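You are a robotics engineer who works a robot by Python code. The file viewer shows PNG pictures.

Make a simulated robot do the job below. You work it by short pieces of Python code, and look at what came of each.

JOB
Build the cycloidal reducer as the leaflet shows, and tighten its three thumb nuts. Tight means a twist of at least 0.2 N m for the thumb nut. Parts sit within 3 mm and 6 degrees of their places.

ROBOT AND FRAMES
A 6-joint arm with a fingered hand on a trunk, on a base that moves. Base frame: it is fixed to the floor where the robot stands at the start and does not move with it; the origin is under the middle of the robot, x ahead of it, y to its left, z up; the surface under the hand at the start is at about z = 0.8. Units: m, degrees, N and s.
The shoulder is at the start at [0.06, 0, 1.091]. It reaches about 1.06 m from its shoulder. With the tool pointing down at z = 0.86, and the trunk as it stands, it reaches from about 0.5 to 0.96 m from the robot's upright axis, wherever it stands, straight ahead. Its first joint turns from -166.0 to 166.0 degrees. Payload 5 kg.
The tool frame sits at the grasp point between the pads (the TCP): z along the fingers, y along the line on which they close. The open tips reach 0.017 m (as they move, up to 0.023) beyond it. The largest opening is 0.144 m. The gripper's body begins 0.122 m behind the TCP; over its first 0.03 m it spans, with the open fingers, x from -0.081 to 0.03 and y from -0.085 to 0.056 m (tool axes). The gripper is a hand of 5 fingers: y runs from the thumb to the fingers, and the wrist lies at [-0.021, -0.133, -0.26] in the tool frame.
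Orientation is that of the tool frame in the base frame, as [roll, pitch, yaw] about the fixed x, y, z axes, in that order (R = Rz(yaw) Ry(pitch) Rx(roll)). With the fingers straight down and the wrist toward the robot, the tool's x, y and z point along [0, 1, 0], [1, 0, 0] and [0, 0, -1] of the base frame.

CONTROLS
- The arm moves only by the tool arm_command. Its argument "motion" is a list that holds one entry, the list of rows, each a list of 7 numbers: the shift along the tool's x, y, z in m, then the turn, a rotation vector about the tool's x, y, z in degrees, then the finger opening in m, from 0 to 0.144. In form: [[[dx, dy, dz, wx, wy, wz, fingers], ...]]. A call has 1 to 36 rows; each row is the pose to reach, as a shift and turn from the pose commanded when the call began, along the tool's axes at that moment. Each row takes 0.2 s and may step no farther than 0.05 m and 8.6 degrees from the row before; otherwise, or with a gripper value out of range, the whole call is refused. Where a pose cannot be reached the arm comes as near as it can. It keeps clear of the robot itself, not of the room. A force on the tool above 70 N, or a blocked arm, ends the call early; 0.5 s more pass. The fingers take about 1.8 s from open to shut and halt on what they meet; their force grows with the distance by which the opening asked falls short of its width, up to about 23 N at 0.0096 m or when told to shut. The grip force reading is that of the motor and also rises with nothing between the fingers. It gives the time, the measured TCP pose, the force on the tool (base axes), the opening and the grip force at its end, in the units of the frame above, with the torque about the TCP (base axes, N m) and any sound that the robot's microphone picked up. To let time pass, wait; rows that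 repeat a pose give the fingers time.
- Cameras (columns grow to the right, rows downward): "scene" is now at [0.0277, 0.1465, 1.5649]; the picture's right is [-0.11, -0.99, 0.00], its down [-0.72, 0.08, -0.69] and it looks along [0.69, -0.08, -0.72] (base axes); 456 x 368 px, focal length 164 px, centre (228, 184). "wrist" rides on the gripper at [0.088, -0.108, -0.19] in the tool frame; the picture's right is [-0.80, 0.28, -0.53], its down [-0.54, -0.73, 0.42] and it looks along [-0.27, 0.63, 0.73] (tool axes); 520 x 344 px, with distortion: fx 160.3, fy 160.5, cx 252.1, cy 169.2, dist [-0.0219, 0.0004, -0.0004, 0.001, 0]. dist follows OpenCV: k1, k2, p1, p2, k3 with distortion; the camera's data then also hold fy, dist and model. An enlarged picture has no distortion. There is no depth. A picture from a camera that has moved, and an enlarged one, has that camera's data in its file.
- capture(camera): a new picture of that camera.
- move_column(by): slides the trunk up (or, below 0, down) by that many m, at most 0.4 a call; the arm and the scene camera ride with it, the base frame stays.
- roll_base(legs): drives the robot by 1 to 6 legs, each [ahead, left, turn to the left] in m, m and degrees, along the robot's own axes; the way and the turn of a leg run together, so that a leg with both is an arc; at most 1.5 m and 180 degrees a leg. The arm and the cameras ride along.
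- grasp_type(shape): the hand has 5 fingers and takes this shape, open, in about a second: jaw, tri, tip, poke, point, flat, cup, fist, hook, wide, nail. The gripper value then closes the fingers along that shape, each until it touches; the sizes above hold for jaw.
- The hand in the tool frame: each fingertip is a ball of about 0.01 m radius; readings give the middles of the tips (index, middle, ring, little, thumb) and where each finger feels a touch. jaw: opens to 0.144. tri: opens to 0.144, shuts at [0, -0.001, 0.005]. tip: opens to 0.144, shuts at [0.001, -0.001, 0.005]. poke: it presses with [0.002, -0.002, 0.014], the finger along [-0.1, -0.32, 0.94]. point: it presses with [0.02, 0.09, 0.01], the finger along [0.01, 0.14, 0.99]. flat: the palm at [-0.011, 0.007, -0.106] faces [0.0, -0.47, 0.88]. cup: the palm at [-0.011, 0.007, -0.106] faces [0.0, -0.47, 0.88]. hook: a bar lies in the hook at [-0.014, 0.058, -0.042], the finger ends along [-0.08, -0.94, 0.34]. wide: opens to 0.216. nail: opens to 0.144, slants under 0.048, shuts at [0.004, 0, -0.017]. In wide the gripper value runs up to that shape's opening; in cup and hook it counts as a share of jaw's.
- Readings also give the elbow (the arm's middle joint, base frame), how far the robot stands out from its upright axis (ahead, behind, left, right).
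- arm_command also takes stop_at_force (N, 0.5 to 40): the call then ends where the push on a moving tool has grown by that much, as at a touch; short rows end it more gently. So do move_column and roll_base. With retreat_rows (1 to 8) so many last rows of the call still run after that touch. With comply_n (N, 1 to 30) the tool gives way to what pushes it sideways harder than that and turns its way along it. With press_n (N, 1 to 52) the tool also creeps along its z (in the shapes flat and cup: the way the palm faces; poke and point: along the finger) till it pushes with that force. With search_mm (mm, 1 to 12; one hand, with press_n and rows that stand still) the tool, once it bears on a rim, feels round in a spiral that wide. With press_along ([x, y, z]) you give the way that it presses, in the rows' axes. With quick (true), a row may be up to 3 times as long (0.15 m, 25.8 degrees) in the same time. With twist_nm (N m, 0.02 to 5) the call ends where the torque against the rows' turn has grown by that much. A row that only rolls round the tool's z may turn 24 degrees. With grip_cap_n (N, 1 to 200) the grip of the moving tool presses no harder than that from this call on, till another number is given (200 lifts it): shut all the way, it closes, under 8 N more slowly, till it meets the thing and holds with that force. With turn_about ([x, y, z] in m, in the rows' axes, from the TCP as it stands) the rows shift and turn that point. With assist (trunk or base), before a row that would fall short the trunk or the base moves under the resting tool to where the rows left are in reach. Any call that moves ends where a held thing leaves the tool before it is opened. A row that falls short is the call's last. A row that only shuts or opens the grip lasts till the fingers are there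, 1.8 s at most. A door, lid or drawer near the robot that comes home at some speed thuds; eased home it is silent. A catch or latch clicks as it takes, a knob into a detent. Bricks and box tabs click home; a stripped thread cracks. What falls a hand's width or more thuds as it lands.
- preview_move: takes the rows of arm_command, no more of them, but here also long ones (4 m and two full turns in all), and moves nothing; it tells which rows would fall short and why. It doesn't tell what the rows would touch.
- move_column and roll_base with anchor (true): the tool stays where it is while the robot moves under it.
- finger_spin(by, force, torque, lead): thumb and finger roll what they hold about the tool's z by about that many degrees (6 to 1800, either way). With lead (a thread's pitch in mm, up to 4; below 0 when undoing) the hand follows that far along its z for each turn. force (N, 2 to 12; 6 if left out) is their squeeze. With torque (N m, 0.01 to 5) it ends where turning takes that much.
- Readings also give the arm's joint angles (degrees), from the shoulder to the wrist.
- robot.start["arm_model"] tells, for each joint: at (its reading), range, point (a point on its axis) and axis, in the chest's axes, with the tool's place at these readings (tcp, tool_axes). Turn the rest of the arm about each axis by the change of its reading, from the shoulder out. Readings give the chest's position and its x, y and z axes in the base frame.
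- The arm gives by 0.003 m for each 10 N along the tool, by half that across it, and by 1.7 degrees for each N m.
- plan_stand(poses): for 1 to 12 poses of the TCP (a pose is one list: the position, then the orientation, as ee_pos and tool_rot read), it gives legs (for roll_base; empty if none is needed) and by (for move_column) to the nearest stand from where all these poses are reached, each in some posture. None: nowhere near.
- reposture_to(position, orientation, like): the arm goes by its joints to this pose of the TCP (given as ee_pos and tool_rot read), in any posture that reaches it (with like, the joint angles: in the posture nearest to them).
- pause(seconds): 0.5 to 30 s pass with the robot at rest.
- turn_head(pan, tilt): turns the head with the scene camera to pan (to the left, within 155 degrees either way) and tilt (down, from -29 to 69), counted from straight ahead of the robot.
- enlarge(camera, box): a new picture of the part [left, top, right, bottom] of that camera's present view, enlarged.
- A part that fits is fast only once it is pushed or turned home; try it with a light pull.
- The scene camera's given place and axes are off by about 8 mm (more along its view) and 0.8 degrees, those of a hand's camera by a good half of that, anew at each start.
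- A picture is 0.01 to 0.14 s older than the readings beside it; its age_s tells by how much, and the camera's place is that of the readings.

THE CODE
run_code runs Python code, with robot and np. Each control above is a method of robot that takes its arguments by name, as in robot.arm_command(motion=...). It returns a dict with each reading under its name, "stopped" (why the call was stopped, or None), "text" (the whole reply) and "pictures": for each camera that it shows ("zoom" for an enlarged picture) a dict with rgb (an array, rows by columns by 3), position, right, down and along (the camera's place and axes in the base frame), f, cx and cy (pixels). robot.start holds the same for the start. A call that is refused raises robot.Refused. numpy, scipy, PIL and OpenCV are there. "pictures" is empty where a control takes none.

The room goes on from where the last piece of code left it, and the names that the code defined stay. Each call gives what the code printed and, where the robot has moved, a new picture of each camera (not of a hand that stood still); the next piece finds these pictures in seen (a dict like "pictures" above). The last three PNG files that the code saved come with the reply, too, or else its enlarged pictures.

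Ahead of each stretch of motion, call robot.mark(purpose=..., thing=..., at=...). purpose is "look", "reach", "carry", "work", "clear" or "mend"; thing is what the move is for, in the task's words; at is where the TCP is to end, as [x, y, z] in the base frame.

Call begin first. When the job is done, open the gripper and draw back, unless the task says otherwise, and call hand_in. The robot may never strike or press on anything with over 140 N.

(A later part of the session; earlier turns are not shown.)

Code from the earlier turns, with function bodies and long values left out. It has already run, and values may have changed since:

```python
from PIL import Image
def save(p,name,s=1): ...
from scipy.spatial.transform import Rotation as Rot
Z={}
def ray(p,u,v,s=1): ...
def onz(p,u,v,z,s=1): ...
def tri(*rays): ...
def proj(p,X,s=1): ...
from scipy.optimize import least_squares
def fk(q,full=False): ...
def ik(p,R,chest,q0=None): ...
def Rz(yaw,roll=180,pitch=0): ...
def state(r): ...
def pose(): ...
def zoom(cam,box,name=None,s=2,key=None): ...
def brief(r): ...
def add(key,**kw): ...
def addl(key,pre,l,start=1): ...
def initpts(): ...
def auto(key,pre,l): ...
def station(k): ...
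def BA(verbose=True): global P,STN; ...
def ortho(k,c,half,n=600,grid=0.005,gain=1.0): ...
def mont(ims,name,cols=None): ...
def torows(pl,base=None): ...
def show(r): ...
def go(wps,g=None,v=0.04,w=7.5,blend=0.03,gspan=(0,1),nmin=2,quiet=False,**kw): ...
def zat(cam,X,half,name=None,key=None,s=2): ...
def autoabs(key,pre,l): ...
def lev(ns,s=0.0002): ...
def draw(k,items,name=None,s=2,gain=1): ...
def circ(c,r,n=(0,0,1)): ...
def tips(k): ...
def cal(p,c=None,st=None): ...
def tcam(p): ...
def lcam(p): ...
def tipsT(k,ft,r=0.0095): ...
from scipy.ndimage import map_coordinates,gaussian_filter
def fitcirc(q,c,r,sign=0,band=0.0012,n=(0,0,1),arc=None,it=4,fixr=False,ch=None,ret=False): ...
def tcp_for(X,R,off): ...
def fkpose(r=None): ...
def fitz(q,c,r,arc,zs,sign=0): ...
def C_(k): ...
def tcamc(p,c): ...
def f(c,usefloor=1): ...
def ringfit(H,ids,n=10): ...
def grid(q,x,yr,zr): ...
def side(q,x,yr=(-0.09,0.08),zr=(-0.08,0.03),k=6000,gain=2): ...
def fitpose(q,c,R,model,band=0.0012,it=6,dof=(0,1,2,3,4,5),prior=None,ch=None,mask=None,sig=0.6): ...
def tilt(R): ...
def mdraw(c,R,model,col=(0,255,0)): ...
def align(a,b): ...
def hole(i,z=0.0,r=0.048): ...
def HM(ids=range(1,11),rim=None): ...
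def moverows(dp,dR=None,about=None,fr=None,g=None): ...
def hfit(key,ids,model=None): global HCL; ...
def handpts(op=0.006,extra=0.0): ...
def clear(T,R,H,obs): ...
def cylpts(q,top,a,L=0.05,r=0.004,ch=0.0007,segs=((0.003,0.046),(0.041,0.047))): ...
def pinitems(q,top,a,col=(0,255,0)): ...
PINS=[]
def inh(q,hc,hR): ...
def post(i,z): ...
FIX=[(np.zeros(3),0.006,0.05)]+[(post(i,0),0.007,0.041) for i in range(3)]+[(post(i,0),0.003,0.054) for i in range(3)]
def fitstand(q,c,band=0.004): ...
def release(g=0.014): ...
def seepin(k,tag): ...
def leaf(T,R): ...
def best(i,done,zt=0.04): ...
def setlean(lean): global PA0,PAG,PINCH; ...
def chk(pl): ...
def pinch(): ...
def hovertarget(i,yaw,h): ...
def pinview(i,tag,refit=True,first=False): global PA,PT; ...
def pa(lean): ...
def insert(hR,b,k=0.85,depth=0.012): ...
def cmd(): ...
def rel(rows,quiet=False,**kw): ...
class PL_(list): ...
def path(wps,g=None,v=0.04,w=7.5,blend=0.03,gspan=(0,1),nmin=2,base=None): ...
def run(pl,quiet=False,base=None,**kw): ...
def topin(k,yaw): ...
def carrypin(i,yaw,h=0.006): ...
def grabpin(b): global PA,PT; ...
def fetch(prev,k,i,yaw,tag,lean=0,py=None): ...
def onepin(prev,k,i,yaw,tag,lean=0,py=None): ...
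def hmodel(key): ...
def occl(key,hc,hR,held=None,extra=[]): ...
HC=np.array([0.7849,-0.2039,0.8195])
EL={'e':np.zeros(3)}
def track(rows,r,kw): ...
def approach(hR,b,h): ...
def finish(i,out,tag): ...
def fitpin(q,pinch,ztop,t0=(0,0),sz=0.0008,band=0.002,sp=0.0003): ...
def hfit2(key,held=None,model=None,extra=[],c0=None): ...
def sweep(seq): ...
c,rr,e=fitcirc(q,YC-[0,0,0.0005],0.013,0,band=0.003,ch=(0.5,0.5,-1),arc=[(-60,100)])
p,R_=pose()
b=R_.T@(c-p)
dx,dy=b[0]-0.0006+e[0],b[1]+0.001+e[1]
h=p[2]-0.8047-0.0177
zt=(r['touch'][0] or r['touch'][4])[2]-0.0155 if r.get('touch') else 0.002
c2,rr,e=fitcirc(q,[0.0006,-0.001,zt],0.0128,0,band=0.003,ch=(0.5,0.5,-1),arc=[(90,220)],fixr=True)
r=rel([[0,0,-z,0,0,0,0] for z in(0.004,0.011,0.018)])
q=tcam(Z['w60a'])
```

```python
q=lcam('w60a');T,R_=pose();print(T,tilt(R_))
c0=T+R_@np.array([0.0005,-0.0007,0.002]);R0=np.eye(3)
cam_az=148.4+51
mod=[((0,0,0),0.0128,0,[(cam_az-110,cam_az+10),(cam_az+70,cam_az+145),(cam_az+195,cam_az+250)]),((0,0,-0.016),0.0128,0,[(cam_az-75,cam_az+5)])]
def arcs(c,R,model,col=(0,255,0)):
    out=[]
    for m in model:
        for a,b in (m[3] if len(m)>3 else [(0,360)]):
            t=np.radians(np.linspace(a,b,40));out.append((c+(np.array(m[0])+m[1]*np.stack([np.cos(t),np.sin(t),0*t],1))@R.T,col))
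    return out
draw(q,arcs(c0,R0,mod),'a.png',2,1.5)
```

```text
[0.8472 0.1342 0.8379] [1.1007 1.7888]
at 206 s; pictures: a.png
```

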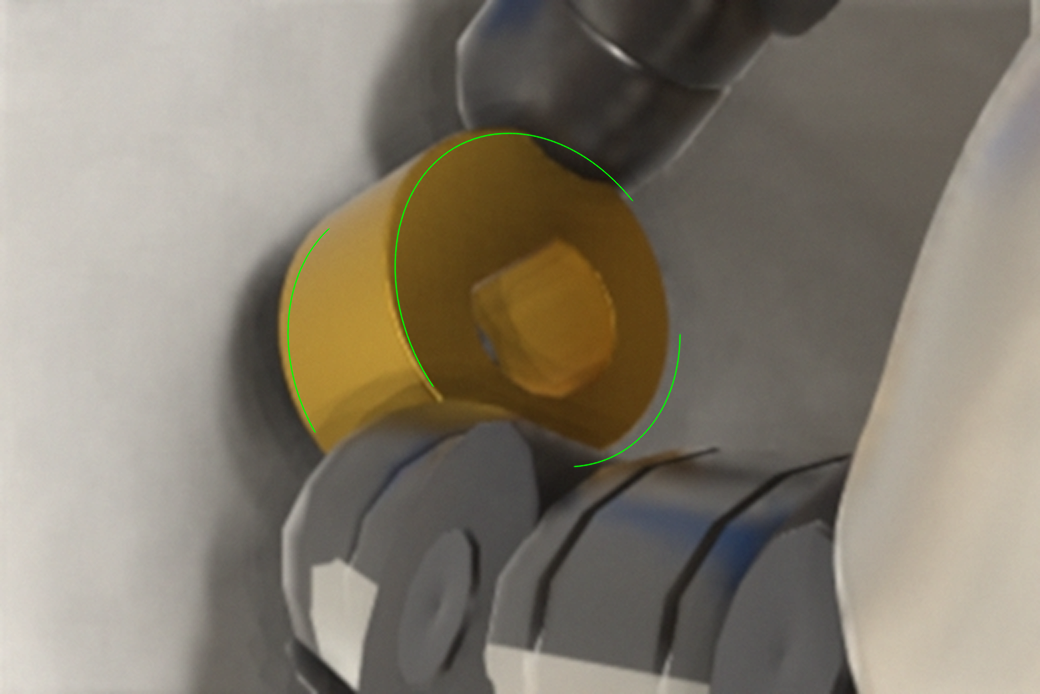

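```python
def fitcam(q,c0,R0,cam_az,r=0.0128,h=0.016,ch=None):
    mod=[((0,0,0),r,0,[(cam_az-125,cam_az+8),(cam_az+95,cam_az+190)]),((0,0,-h),r,0,[(cam_az-80,cam_az+10)])]
    c,R,res,sd=fitpose(q,c0,R0,mod,band=0.0015,it=8,ch=ch)
    return c,R,res,sd,mod
for r in (0.0125,0.0128,0.013):
  for h in (0.0155,0.016,0.0165):
    c,R,res,sd,mod=fitcam(q,c0,R0,cam_az,r,h,ch=(0.6,0.5,-0.6))
    print(r,h,(R_.T@(c-T)*1000).round(2),tilt(R).round(2),res,(sd*[1e3,1e3,1e3,57,57,57]).round(2))
c,R,res,sd,mod=fitcam(q,c0,R0,cam_az,0.0128,0.016,ch=(0.6,0.5,-0.6))
im1=draw(q,arcs(c,R,mod),None,2,1.5)
qi=inh(q,c,R);im2=ortho(qi,(0,0,0),0.016,694,0.002,2.0)
mont([im1,im2],'a.png')
```

```text
0.0125 0.0155 [ 3.16 -2.86 -1.82] [1.27 0.58] (0.028, 97) [   3.29    1.28    4.46   52.97   25.96 2408.32]
0.0125 0.016 [ 2.09 -1.4   0.66] [0.62 0.1 ] (0.018, 87) [   1.31    0.45    1.78   13.37    1.77 1206.43]
0.0125 0.0165 [ 1.25 -0.23  2.56] [-0.07 -0.35] (0.021, 92) [   0.18    0.1     0.28    3.84   19.39 3176.34]
0.0128 0.0155 [ 1.55 -1.06  1.48] [1.88 0.79] (0.017, 96) [  0.28   0.1    0.41  23.35   9.84 710.31]
0.0128 0.016 [0.6  0.33 3.72] [1.11 0.52] (0.023, 90) [   1.89    0.69    2.57   23.55   10.34 1191.12]
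0.0128 0.0165 [-0.33  1.58  5.81] [ 0.48 -0.04] (0.016, 89) [   0.2     0.09    0.3    15.73    1.13 1868.82]
0.013 0.0155 [ 1.01 -0.36  2.66] [2.07 1.07] (0.015, 100) [0.87 0.33 1.2  0.19 0.27 3.72]
0.013 0.016 [-0.29  1.23  5.39] [1.52 0.48] (0.024, 97) [   0.21    0.09    0.31   30.78    9.64 1164.35]
0.013 0.0165 [-1.34  2.75  7.9 ] [0.78 0.21] (0.019, 85) [   2.06    0.72    2.79   17.52    4.23 1257.32]
at 206 s; pictures: none, as the robot has not moved
```

View /workdir/runs/start0/a.png

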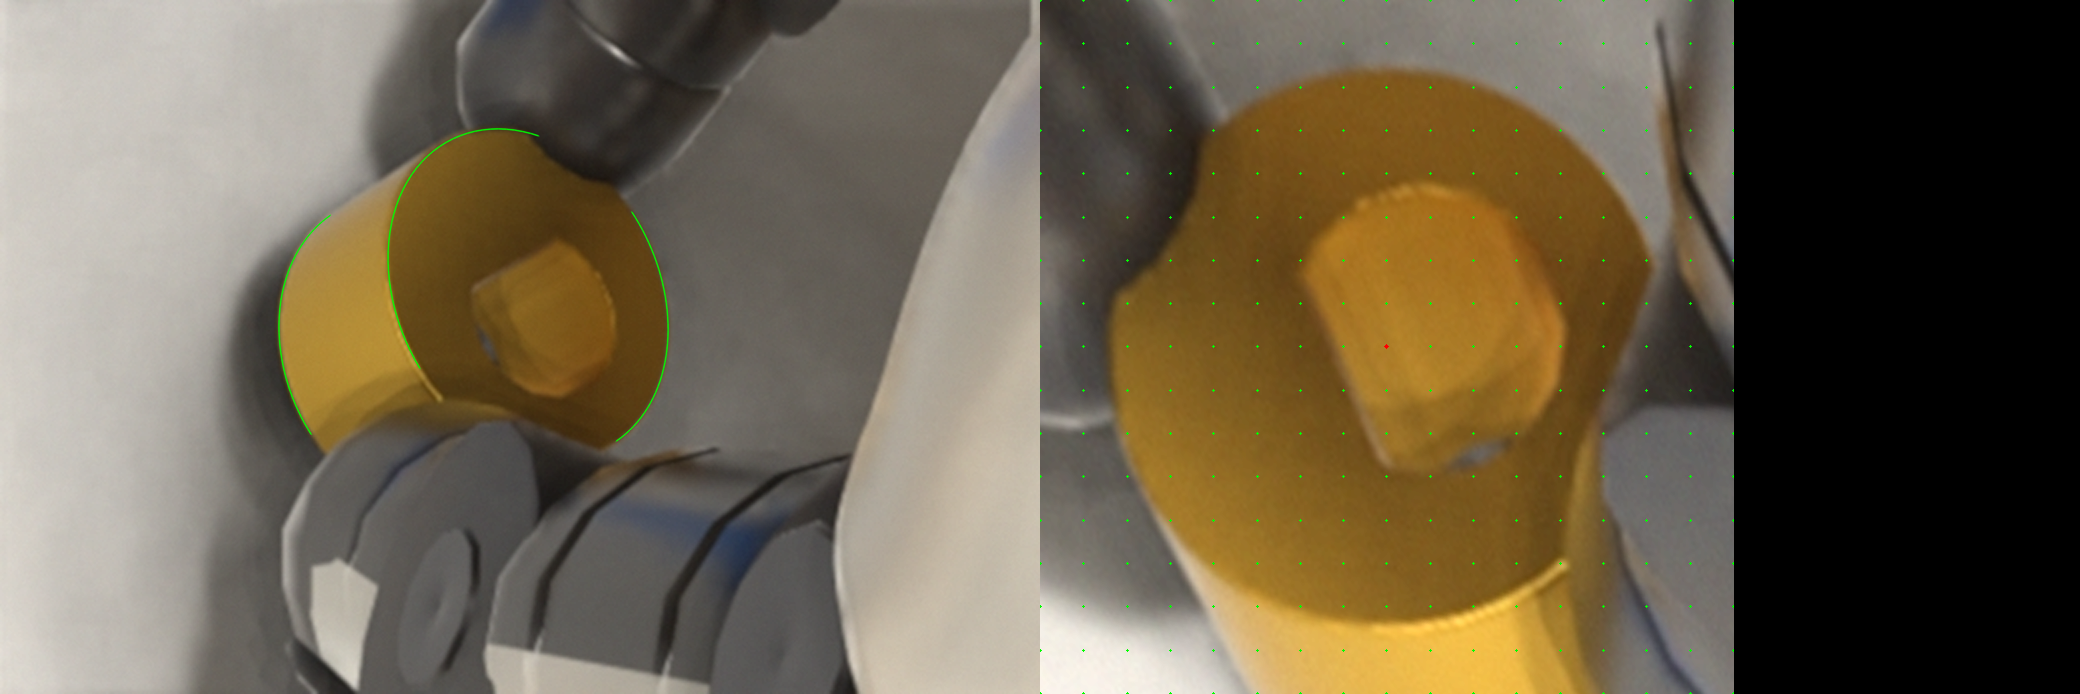

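```python
c,R,res,sd,mod=fitcam(q,c0,R0,cam_az,0.0128,0.0157,ch=(0.6,0.5,-0.6))
R=align([0,0,1],R[:,2]);qi=inh(q,c,R)
b,rb,e=fitcirc(qi,(0.0009,-0.002,0),0.0063,sign=-1,arc=[(-185,45)],ch=(1,0.3,0));print('bore',b*1000,rb,e,np.degrees(np.arctan2(b[1],b[0])),R_.T@(c-T),tilt(R))
CAMI=dict(c=R_.T@(c-T),R=R_.T@R@Rot.from_euler('z',113.3,degrees=True).as_matrix())   # part x = flat normal
FL=-64.65
Rw=Rot.from_euler('z',FL,degrees=True).as_matrix();Rt=Rw@CAMI['R'].T
print(Rot.from_matrix(Rt).as_euler('xyz',degrees=True))
bore_t=CAMI['c']+CAMI['R']@np.array([-0.002,0,-0.0157])
Tt=HC+[0,0,0.050+0.009]-Rt@bore_t;print(Tt)
obs=FIX+[(hole(j),0.004,0.0405) for j in range(1,11)]
for zb in (0.004,0.008,0.012,0.016):
    Ts=np.array([0,0,zb])-Rt@bore_t;print(zb,[round(clear(Ts,Rt,handpts(op),obs[1:])*1000,1) for op in (0.0255,0.032)])
p0,Rc0=cmd()
def Ry_(a,f): # part way turn
    return Rot.from_euler('z',a*f,degrees=True).as_matrix()
pl=path([(np.array([p0[0]-0.01,p0[1]-0.005,0.905]),Ry_(-178,0.1)@Rc0),(np.array([0.80,-0.04,0.915]),Ry_(-178,0.52)@Rc0),(np.array([Tt[0],Tt[1]+0.01,0.915]),Ry_(-178,0.95)@Rc0),(Tt,Rt)],v=0.03,w=7.5,blend=0.02)
chk(pl)
for p,R,g in pl[::3]: print(p.round(3),Rot.from_matrix(R).as_euler('xyz',degrees=True).round(0))
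```

```text
bore [ 0.7484 -1.4746  0.    ] 0.0065599809291113555 0.14476246461384487 -63.092777534461334 [ 0.0012 -0.0006  0.0021] [1.6001 0.547 ]
[176.5957   1.0762 -29.5623]
[ 0.7845 -0.2056  0.8964]
0.004 [np.float64(0.3), np.float64(-1.4)]
0.008 [np.float64(1.5), np.float64(-0.5)]
0.012 [np.float64(2.6), np.float64(0.8)]
0.016 [np.float64(4.5), np.float64(3.0)]
n 26 end [ 11.  42.  60. -76. 115.  72.   0.] j4max 104.0 j6min 32.0 step 15.0 leaflet 63
[0.846 0.134 0.848] [178.   0. 146.]
[0.834 0.116 0.906] [178.   0. 125.]
[0.824 0.067 0.909] [178.   0. 103.]
[0.813 0.017 0.912] [178.   0.  81.]
[ 0.802 -0.032  0.915] [178.   0.  59.]
[ 0.796 -0.078  0.915] [178.   0.  37.]
[ 0.792 -0.122  0.915] [178.   0.  16.]
[ 0.787 -0.166  0.915] [178.   0.  -6.]
[ 0.784 -0.203  0.901] [177.   1. -27.]
at 206 s; pictures: none, as the robot has not moved
```

```python
robot.mark(purpose='carry',thing='brass cam',at=[float(a) for a in Tt-[0,0,0.055]])
r=run(pl)
T,R_=pose()
zat('wrist',T+[0,0,-0.035],60,'a.png','w61a');zat('wrist',T+[0,0,-0.015],28,'b.png','w61b');print(T-Tt,np.degrees(Rot.from_matrix(R_@Rt.T).as_rotvec()))
```

```text
landed off by [ 0.4  0.6 -1.1] [-0.07  0.07 -0.04]
t: 212.0 | ee_pos: [0.7849, -0.205, 0.8953] | tool_rot: [176.5, 1.1, -29.6] | contact_force: [0.4, -0.6, -0.3] | moment: [-0.05, 0.01, 0.02] | opening: 0.0219 | grasp_force: 9.0 | touch: [[0.0012, 0.0124, 0.0052], -, -, -, [0.0001, -0.0128, 0.0044]] | joint angles: [10.9, 41.4, 0.0, 60.0, -75.9, 114.9, 72.7] | joints allow a turn about the tool's z of: [20.0, -200.0]
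   index [0.0011 0.02   0.0055] thumb [ 0.     -0.0222  0.0042] mid [ 0.0006 -0.0011  0.0049]
[ 0.0004  0.0006 -0.0011] [-0.0714  0.0679 -0.0359]
at 212 s; pictures: scene, wrist, a.png, b.png
```

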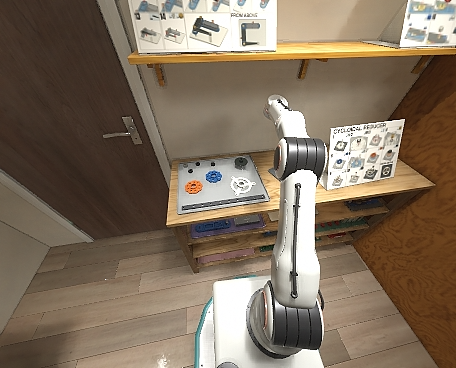

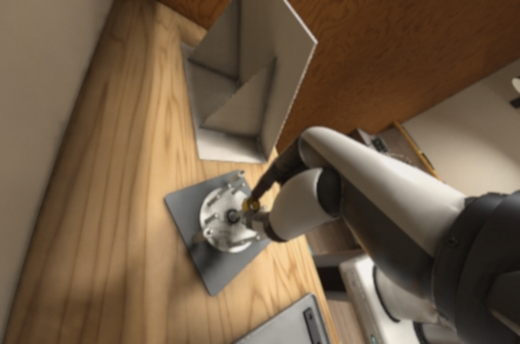

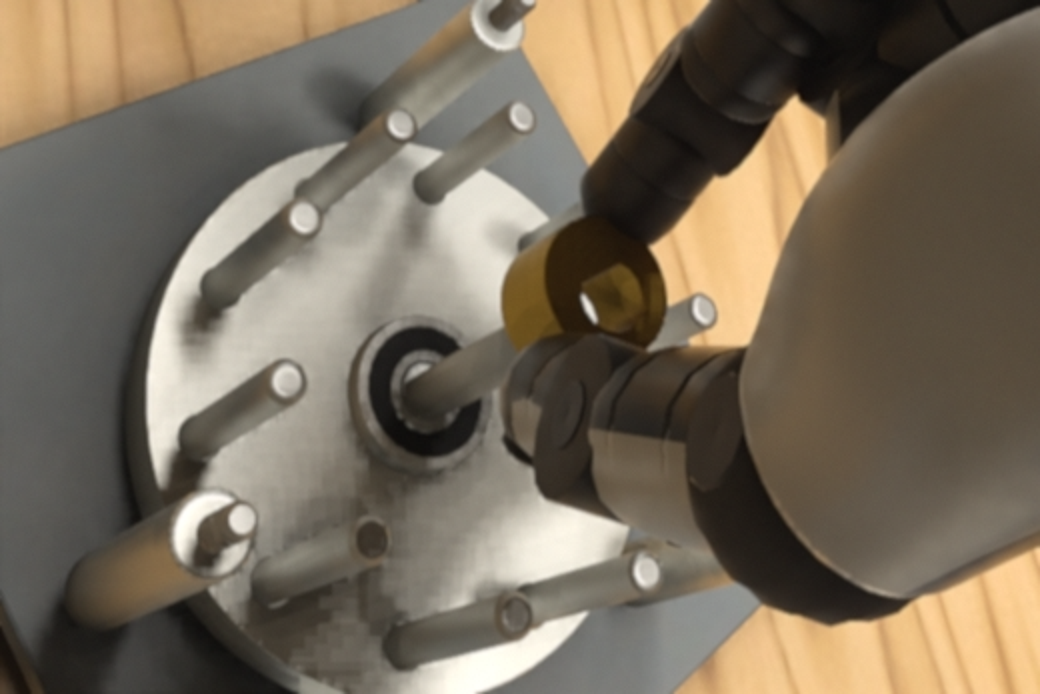

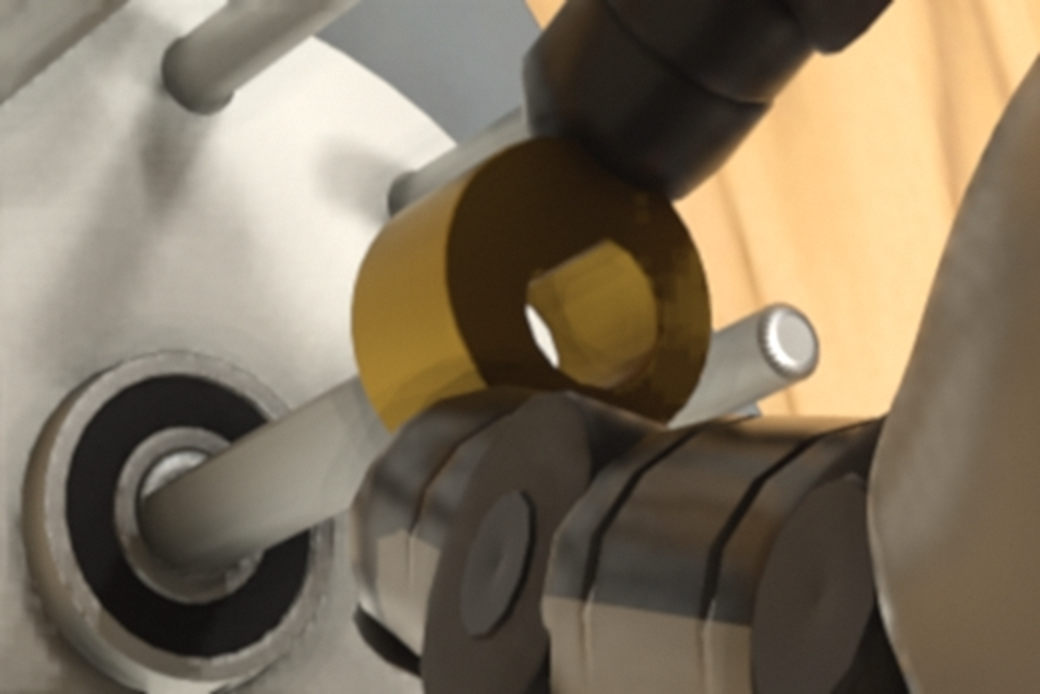

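```python
def camfit(key,r=0.0128,h=0.0157,ch=(0.6,0.5,-0.6),I=None):
    I=I or CAMI;q=lcam(key);T,R_=Z[key]['tcp'],Z[key]['R'];c0=T+R_@I['c'];R0=align([0,0,1],(R_@I['R'])[:,2])
    az=np.degrees(np.arctan2(*(q['position']-c0)[1::-1]))
    c,R,res,sd,mod=fitcam(q,c0,R0,az,r,h,ch);R=align([0,0,1],R[:,2]);return q,c,R,res,mod
q,c,R,res,mod=camfit('w61b');print(c,tilt(R),res,(R_.T@(c-T)*1000).round(2))
def hmod2(key):
    q=lcam(key);az=np.degrees(np.arctan2(*(q['position']-HC)[1::-1]))
    return [((0,0,0),0.058,0,[(az+105,az+255)]),((0,0,0),0.058,0,[(az-75,az+75)]),((0,0,0.0041),0.01353,1),((0,0,0.0041),0.00845,-1)]+[(hole(i,0.0396),0.004,0,[(az+95,az+265)]) for i in PINS]+[(hole(i,0.0),0.004,0,[(az-80,az+80)]) for i in PINS]+[(post(i,0.041),0.007,0) for i in range(3)]
held=[(c+[0,0,-0.004],0.0145),(c+[0,0,-0.012],0.0145)]
hc,hR=hfit2('w61a',held,hmod2('w61a'))
im1=draw(lcam('w61a'),arcs(hc,hR,hmod2('w61a'))+[(circ(hc+[0,0,z],0.00585),(255,0,0)) for z in (0.005,0.025,0.05)],'a.png',2,1.0)
im2=draw(q,arcs(c,R,mod)+arcs(hc,hR,hmod2('w61a'))+[(circ(hc+[0,0,z],0.00585),(255,0,0)) for z in (0.005,0.025,0.05)],'b.png',2,1.3)
Image.fromarray(ortho(inh(q,c,R),(0,0,0),0.016,640,0.002,2.5)).save('c.png')
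```

```text
[ 0.7859 -0.2054  0.8919] [2.281 1.954] (0.017, 104) [ 1.09 -0.34  3.4 ]
housing [ 0.7849 -0.2048  0.8191] [-0.    0.12 -0.09] (0.074, 315) sd z 0.14
at 212 s; pictures: a.png, b.png, c.png
```

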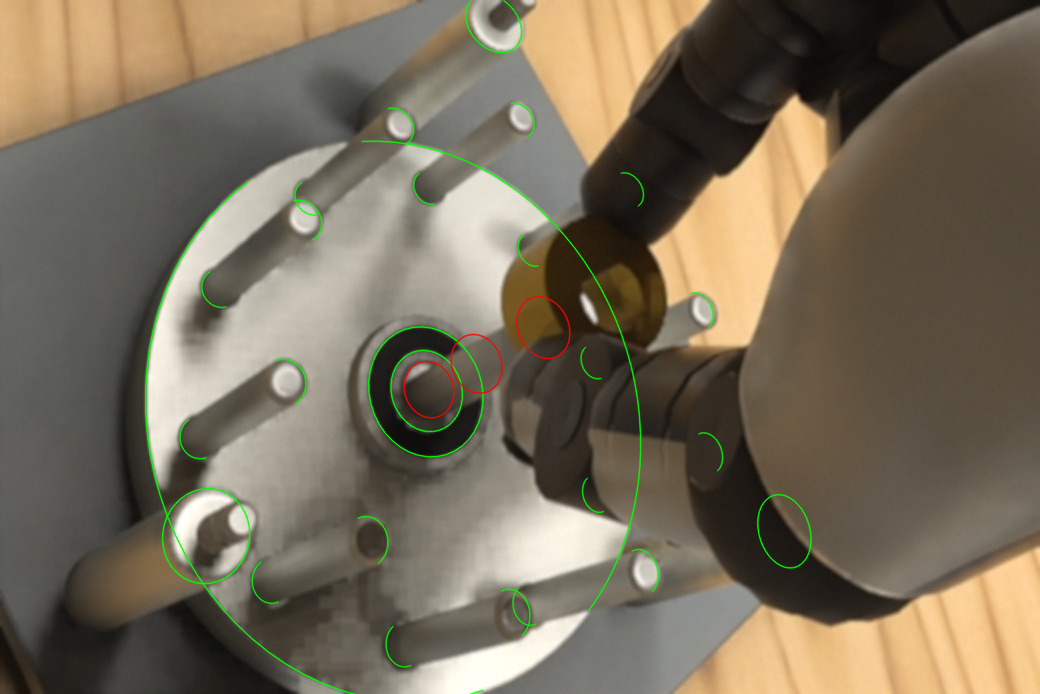

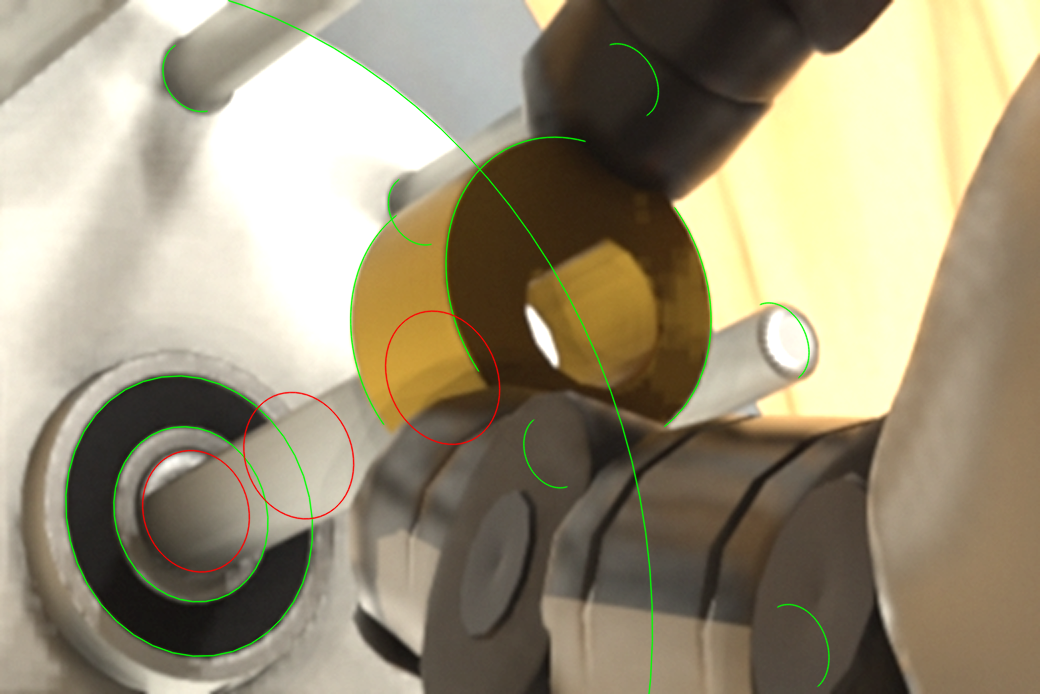

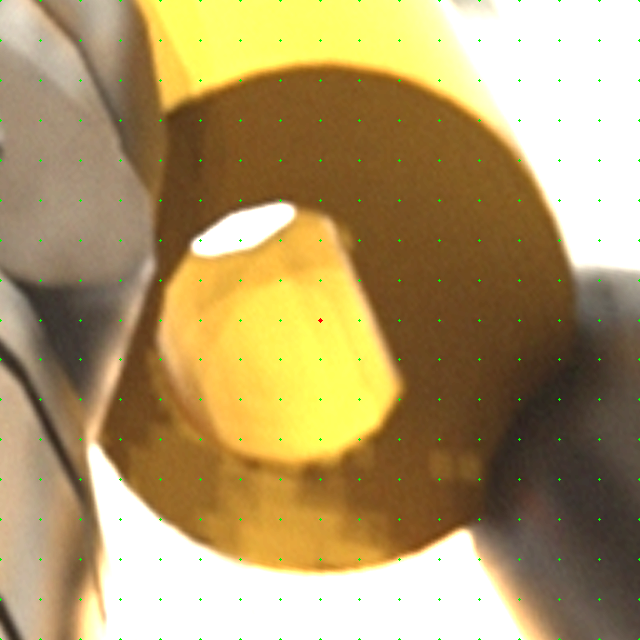

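```python
def fitflat(qi,az0,d0,half=0.0035,band=0.001,ch=(1,0.5,0),sign=-1,z=0):
    im=gaussian_filter(np.asarray(qi['rgb']).astype(float)@np.array(ch),0.7)
    for it in range(3):
        n=np.array([np.cos(np.radians(az0)),np.sin(np.radians(az0)),0]);t=np.array([-n[1],n[0],0]);s=np.linspace(-half,half,29);d=np.linspace(-band,band,81)
        X=(d0+d)[None,:,None]*n+s[:,None,None]*t+[0,0,z];uv=proj(qi,X.reshape(-1,3));I=map_coordinates(im,[uv[:,1],uv[:,0]],order=3).reshape(29,-1)
        G=np.gradient(I,axis=1);G=np.abs(G) if sign==0 else sign*G;dd=d[G.argmax(1)]
        f=least_squares(lambda x:(x[0]+x[1]*s-dd)/5e-5,[0,0],loss='cauchy',x_scale=[1e-3,0.1]).x
        d0+=f[0];az0-=np.degrees(f[1]);band*=0.7
    return round(az0,2),round(d0*1000,2)
for key,az in(('w60a',113),('w61b',-66)):
  for r_,h_ in((0.0128,0.0157),(0.013,0.016),(0.0128,0.016)):
    q,c,R,res,mod=camfit(key,r_,h_);qi=inh(q,c,R);Tk,Rk=Z[key]['tcp'],Z[key]['R']
    a=fitflat(qi,az,0.0023)
    b,rb,e=fitcirc(qi,(-0.002*np.cos(np.radians(az)),-0.002*np.sin(np.radians(az)),0),0.0064,sign=-1,arc=[(az+60,az+300)],ch=(1,0.3,0))
    print(key,r_,h_,'tool',(Rk.T@(c-Tk)*1000).round(2),'tilt',tilt(R).round(1),'flat',a,'bore',(b*1000).round(2),round(rb*1000,2),'bottom',((c+R@[b[0],b[1],-h_]-hc)*1000).round(2))
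```

```text
w60a 0.0128 0.0157 tool [ 1.17 -0.51  2.36] tilt [1.6 0.7] flat (np.float64(108.19), np.float64(2.34)) bore [ 0.9  -1.65  0.  ] 6.43 bottom [ 61.53 337.39   0.74]
w60a 0.013 0.016 tool [-0.38  1.39  5.67] tilt [1.5 0.6] flat (np.float64(108.19), np.float64(2.37)) bore [ 0.93 -1.71  0.  ] 6.52 bottom [ 63.95 338.25  -2.79]
w60a 0.0128 0.016 tool [0.68 0.14 3.43] tilt [1.2 0.4] flat (np.float64(108.46), np.float64(2.33)) bore [ 0.92 -1.73  0.  ] 6.42 bottom [ 62.44 337.73  -0.61]
w61b 0.0128 0.0157 tool [ 1.09 -0.34  3.4 ] tilt [2.3 2. ] flat (np.float64(-67.43), np.float64(2.48)) bore [-0.69  1.61  0.  ] 6.4 bottom [-0.38  0.45 57.08]
w61b 0.013 0.016 tool [-0.44  1.53  6.65] tilt [2.4 2. ] flat (np.float64(-67.47), np.float64(2.52)) bore [-0.7   1.65  0.  ] 6.5 bottom [-2.82 -0.54 53.68]
w61b 0.0128 0.016 tool [0.76 0.11 4.12] tilt [2.7 2. ] flat (np.float64(-67.42), np.float64(2.46)) bore [-0.7   1.67  0.  ] 6.4 bottom [-1.04  0.23 56.1 ]
at 212 s; pictures: none, as the robot has not moved
```

```python
q,c,R,res,mod=camfit('w61b')
bb=c+R@np.array([-0.00075,0.00175,-0.0157]);d=hc-bb;d[2]=0
dR=Rot.from_euler('z',2.5,degrees=True).as_matrix()@align(R[:,2],[0,0,1])
dz=[0.001,0.0025,0.004,0.0055,0.007,0.009,0.011,0.014,0.017]
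pl=moverows([d*min(1,(i+1)/2)-[0,0,z] for i,z in enumerate(dz)],dR,bb,fr=[0.5,1])
robot.mark(purpose='work',thing='brass cam',at=[float(a) for a in pl[-1][0]-[0,0,0.036]])
r=run(pl,stop_at_force=2.5)
T,R_=pose()
zat('wrist',T+[0,0,-0.03],60,None,'w62a');zat('wrist',T+[0,0,-0.015],28,'b.png','w62b')
q,c,R,res,mod=camfit('w62b');held=[(c+[0,0,-0.004],0.0145),(c+[0,0,-0.012],0.0145)]
hc,hR=hfit2('w62a',held,hmod2('w62a'))
print('tool',(R_.T@(c-T)*1000).round(2),'tilt',tilt(R).round(1),'bottom',((c+R@np.array([-0.00075,0.00175,-0.0157])-hc)*1000).round(2),fitflat(inh(q,c,R),-65,0.0024))
```

```text
t: 214.1 | ee_pos: [0.7848, -0.2057, 0.8864] | tool_rot: [179.3, 0.1, -27.3] | contact_force: [0.6, -0.5, -0.4] | moment: [0.06, 0.0, -0.03] | opening: 0.0219 | grasp_force: 8.8 | touch: [[0.0014, 0.0117, 0.0049], -, -, -, [-0.0006, -0.0142, 0.0033]] | joint angles: [11.9, 38.5, 0.0, 64.8, -70.4, 107.5, 75.8] | joints allow a turn about the tool's z of: [30.0, -90.0] | stopped in row 8: the force on the tool changed by as much as was asked; the commanded pose now lies on the row's line, as far along as the tool got
   index [0.0011 0.02   0.0055] thumb [ 0.     -0.0222  0.0042] mid [ 0.0006 -0.0011  0.0049]
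housing [ 0.7855 -0.2043  0.8177] [-0.06  0.4  -0.01] (0.073, 312) sd z 0.17
tool [ 1.18 -0.65  3.13] tilt [-2.1  0.9] bottom [ 0.44  0.17 49.84] (np.float64(-64.55), np.float64(2.48))
at 214 s; pictures: scene, wrist, b.png
```

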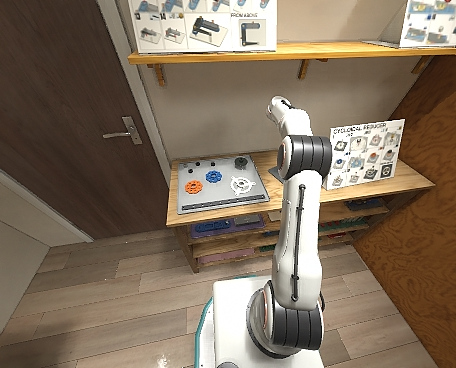

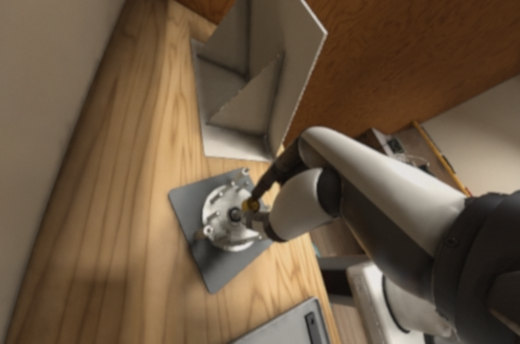

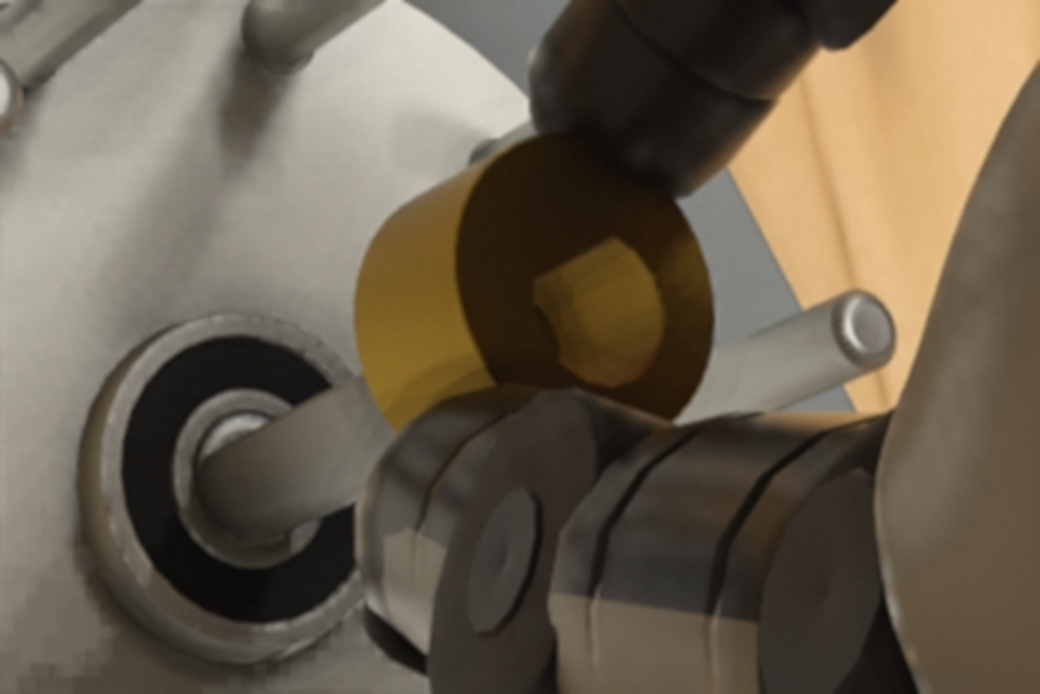

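```python
ims=[]
for i in range(6):
    p=zat('wrist',c+[0,0,-0.008],18,None,'w62c');ims.append(np.asarray(p['rgb']).astype(float))
Z['w62c']['rgb']=np.mean(ims,0)
q2=lcam('w62c');im=Z['w62c']['rgb'];g=(np.clip(im/255,0,1)**0.55*300).clip(0,255)
q2['rgb']=g
def dshape(c,R,r=0.006,f=0.004,az=0):
    a0=np.arccos(f/r);t=np.linspace(a0,2*np.pi-a0,60)+np.radians(az);X=np.stack([r*np.cos(t),r*np.sin(t),0*t],1);return c+np.r_[X,X[:1]]@R.T
draw(q2,[],'a.png',2)
b0=np.array([-0.00075,0.00175,0])
draw(q2,[(dshape(hc+[0,0,z],np.eye(3),az=FL),(255,0,0)) for z in (0.03,0.05)]+[(dshape(c+R@(b0+[0,0,z]),R,0.0063,0.0043,az=FL),(0,255,0)) for z in (0,-0.0157)],'b.png',2)
```

```text
at 214 s; pictures: a.png, b.png
```

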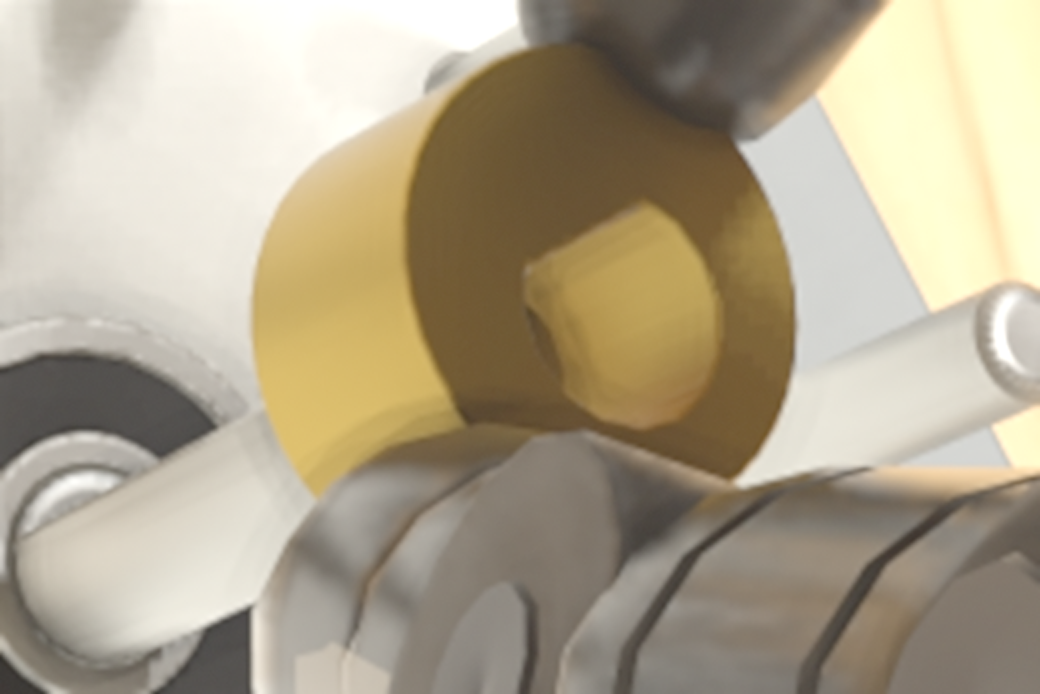

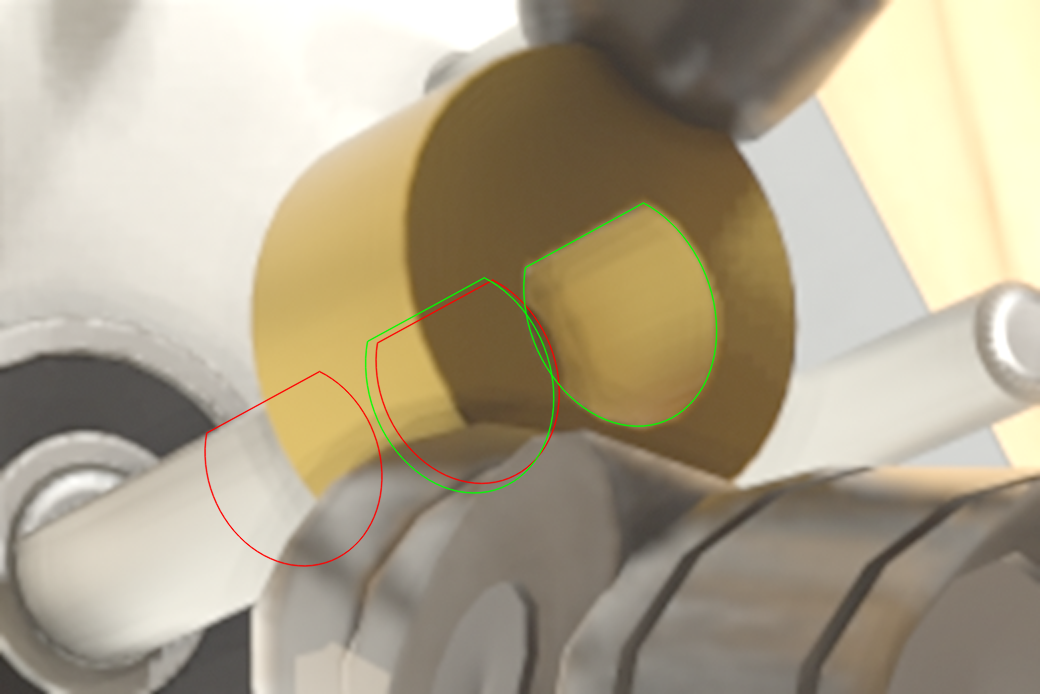

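```python
offs=[(-0.0003,-0.0002),(-0.0006,-0.0003),(-0.0004,-0.0007),(0.0001,-0.0006),(0,-0.0002),(-0.0003,-0.0002)]
pl=moverows([np.array([a,b,0]) for a,b in offs])
r=run(pl,press_n=2.5)
T,R_=pose()
def look(n,b0=np.array([-0.00075,0.00175,-0.0157]),**kw):
    global q,c,R,hc,hR,T,R_
    T,R_=pose();zat('wrist',T+[0,0,-0.025],60,None,n+'a');zat('wrist',T+[0,0,-0.012],28,'b.png',n+'b')
    q,c,R,res,mod=camfit(n+'b',**kw);held=[(c+[0,0,-0.004],0.0145),(c+[0,0,-0.012],0.0145)]
    hc,hR=hfit2(n+'a',held,hmod2(n+'a'))
    print('tool',(R_.T@(c-T)*1000).round(2),'tilt',tilt(R).round(1),'bottom',((c+R@b0-hc)*1000).round(2),res)
look('w63')
```

```text
t: 215.5 | ee_pos: [0.784, -0.2071, 0.8846] | tool_rot: [179.3, 0.1, -27.3] | contact_force: [1.3, 2.2, 0.3] | moment: [0.03, 0.0, -0.05] | opening: 0.0219 | grasp_force: 8.6 | touch: [[0.0012, 0.0125, 0.0047], -, -, -, [-0.0002, -0.0139, 0.0046]] | joint angles: [11.9, 38.6, 0.0, 65.1, -70.2, 107.0, 76.3] | joints allow a turn about the tool's z of: [30.0, -90.0]
   index [0.001  0.0191 0.0041] thumb [-0.0006 -0.0226  0.0038] mid [ 0.0002 -0.0017  0.004 ]
housing [ 0.785  -0.2055  0.8195] [-0.45  0.2   0.23] (0.086, 332) sd z 0.17
tool [ 2.2  -2.09  0.94] tilt [-2.   0.6] bottom [ 1.68  0.81 48.36] (0.018, 97)
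at 216 s; pictures: scene, wrist, b.png
```

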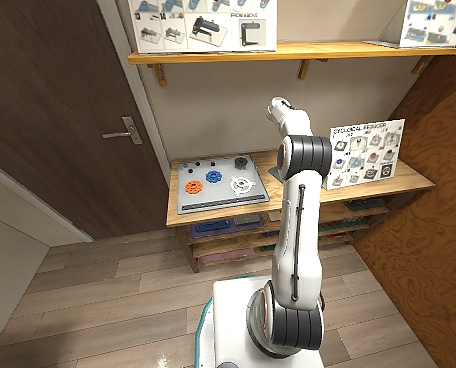

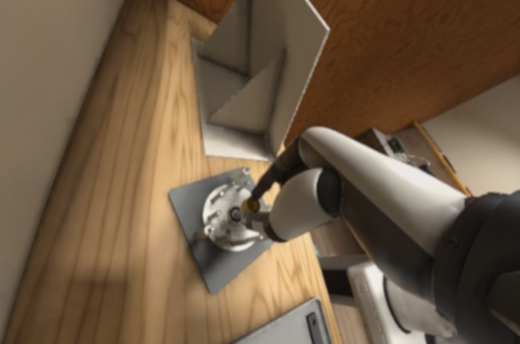

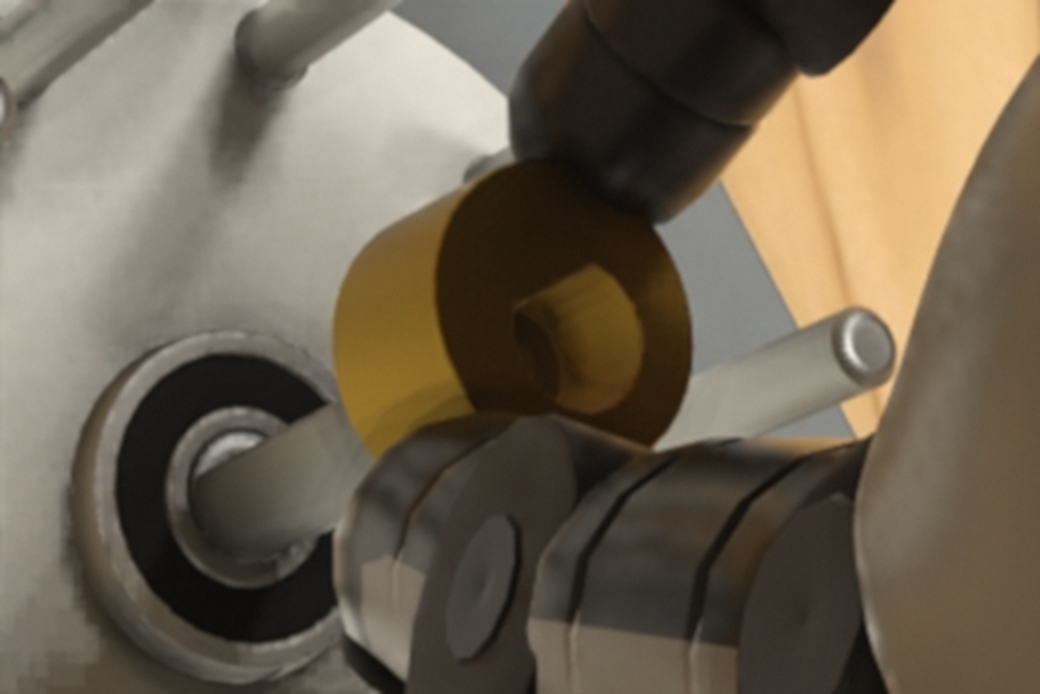

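```python
T,R_=pose();d=np.array([0.0005,0.0009,0])
for dz in (0.034,0.038,0.040,0.042):
    print(dz,[round(clear(T+d-[0,0,dz]-hc,R_,handpts(op),obs[1:])*1000,1) for op in (0.0255,0.030)])
dz=[0.001,0.004,0.009,0.014,0.019,0.024,0.029,0.033,0.036,0.038]
r=run(moverows([d-[0,0,z] for z in dz]),stop_at_force=3.5)
look('w64')
zat('wrist',T+[0,0,-0.005],60,'a.png','w64c');
```

```text
0.034 [np.float64(2.9), np.float64(1.8)]
0.038 [np.float64(1.6), np.float64(0.7)]
0.04 [np.float64(1.0), np.float64(0.2)]
0.042 [np.float64(0.5), np.float64(-0.3)]
t: 217.9 | ee_pos: [0.7847, -0.2064, 0.8442] | tool_rot: [179.3, 0.1, -27.4] | contact_force: [1.4, 0.5, -0.6] | moment: [0.01, 0.01, 0.01] | opening: 0.0203 | grasp_force: 8.4 | touch: [[0.0007, 0.0113, 0.0049], -, -, -, [0.0, -0.0126, 0.0042]] | joint angles: [11.9, 40.1, 0.0, 68.2, -68.0, 102.0, 81.5] | joints allow a turn about the tool's z of: [40.0, -80.0]
   index [0.0009 0.0201 0.0061] thumb [ 0.0004 -0.0217  0.0041] mid [ 0.0006 -0.0008  0.0051]
housing [ 0.7851 -0.2048  0.8214] [-0.04  1.7  -0.08] (0.081, 107) sd z 0.2
tool [  8.98 -10.18 -13.89] tilt [ 1.4 -0.9] bottom [11.18  5.44 20.95] (0.043, 60)
at 218 s; pictures: scene, wrist, b.png, a.png
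```

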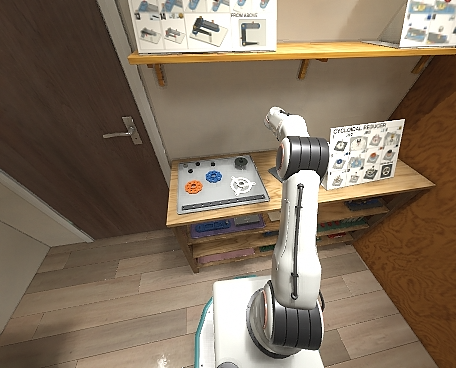

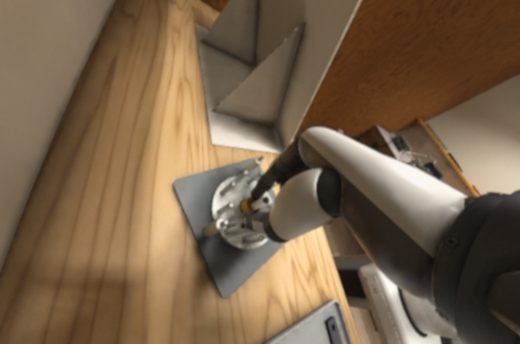

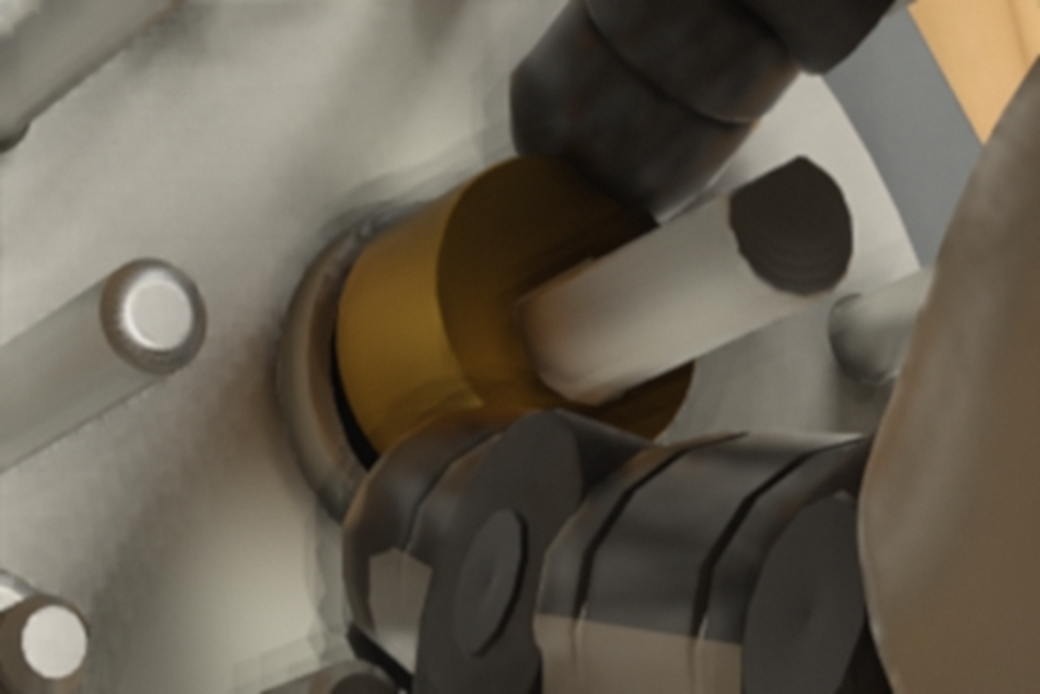

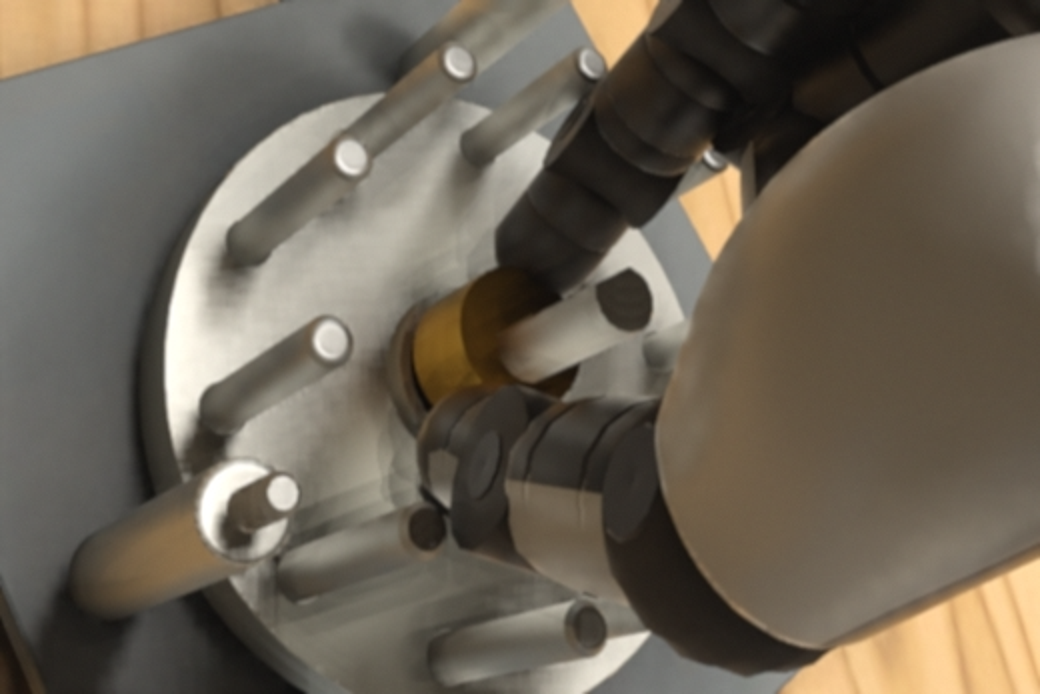

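```python
T,R_=pose()
robot.mark(purpose='clear',thing='brass cam',at=[float(T[0]),float(T[1]),0.905])
dz=[-0.001,-0.001,0.006,0.022,0.042,0.056,0.061]
g=[0,0.029,0.029,0.03,0.034,0.038,0.04]
r=run(moverows([np.array([0.0003,0,z]) for z in dz],g=g))
T,R_=pose();zat('wrist',T+[0,0,-0.05],60,'a.png','w65a');zat('wrist',HC+[0,0,0.02],24,None,'w65b')
hc,hR=hfit2('w65a',None,[m for m in hmod2('w65a') if m[1] not in(0.01353,0.00845)],[(np.array([0.0009,-0.0018,0]),0.013,0.02)])
e=0.002*np.array([np.cos(np.radians(FL)),np.sin(np.radians(FL)),0])
draw(lcam('w65b'),[(circ(hc+e+[0,0,z],0.0128),(0,255,0)) for z in(0.004,0.02)]+[(dshape(hc+[0,0,0.05],np.eye(3),az=FL),(255,0,0))],'b.png',2,1.3);
```

```text
t: 220.4 | ee_pos: [0.7857, -0.2051, 0.9073] | tool_rot: [179.3, 0.1, -27.3] | contact_force: [-0.7, 0.5, 0.2] | moment: [0.0, -0.01, 0.01] | opening: 0.0377 | grasp_force: 0.1 | joint angles: [11.9, 38.2, 0.0, 62.6, -71.9, 110.4, 72.9] | joints allow a turn about the tool's z of: [30.0, -200.0]
   index [0.0008 0.0295 0.006 ] thumb [-0.0004 -0.0307  0.0037] mid [ 0.0002 -0.0006  0.0049]
housing [ 0.7862 -0.2034  0.8211] [-0.04  0.93  0.03] (0.101, 230) sd z 0.15
at 220 s; pictures: scene, wrist, a.png, b.png
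```

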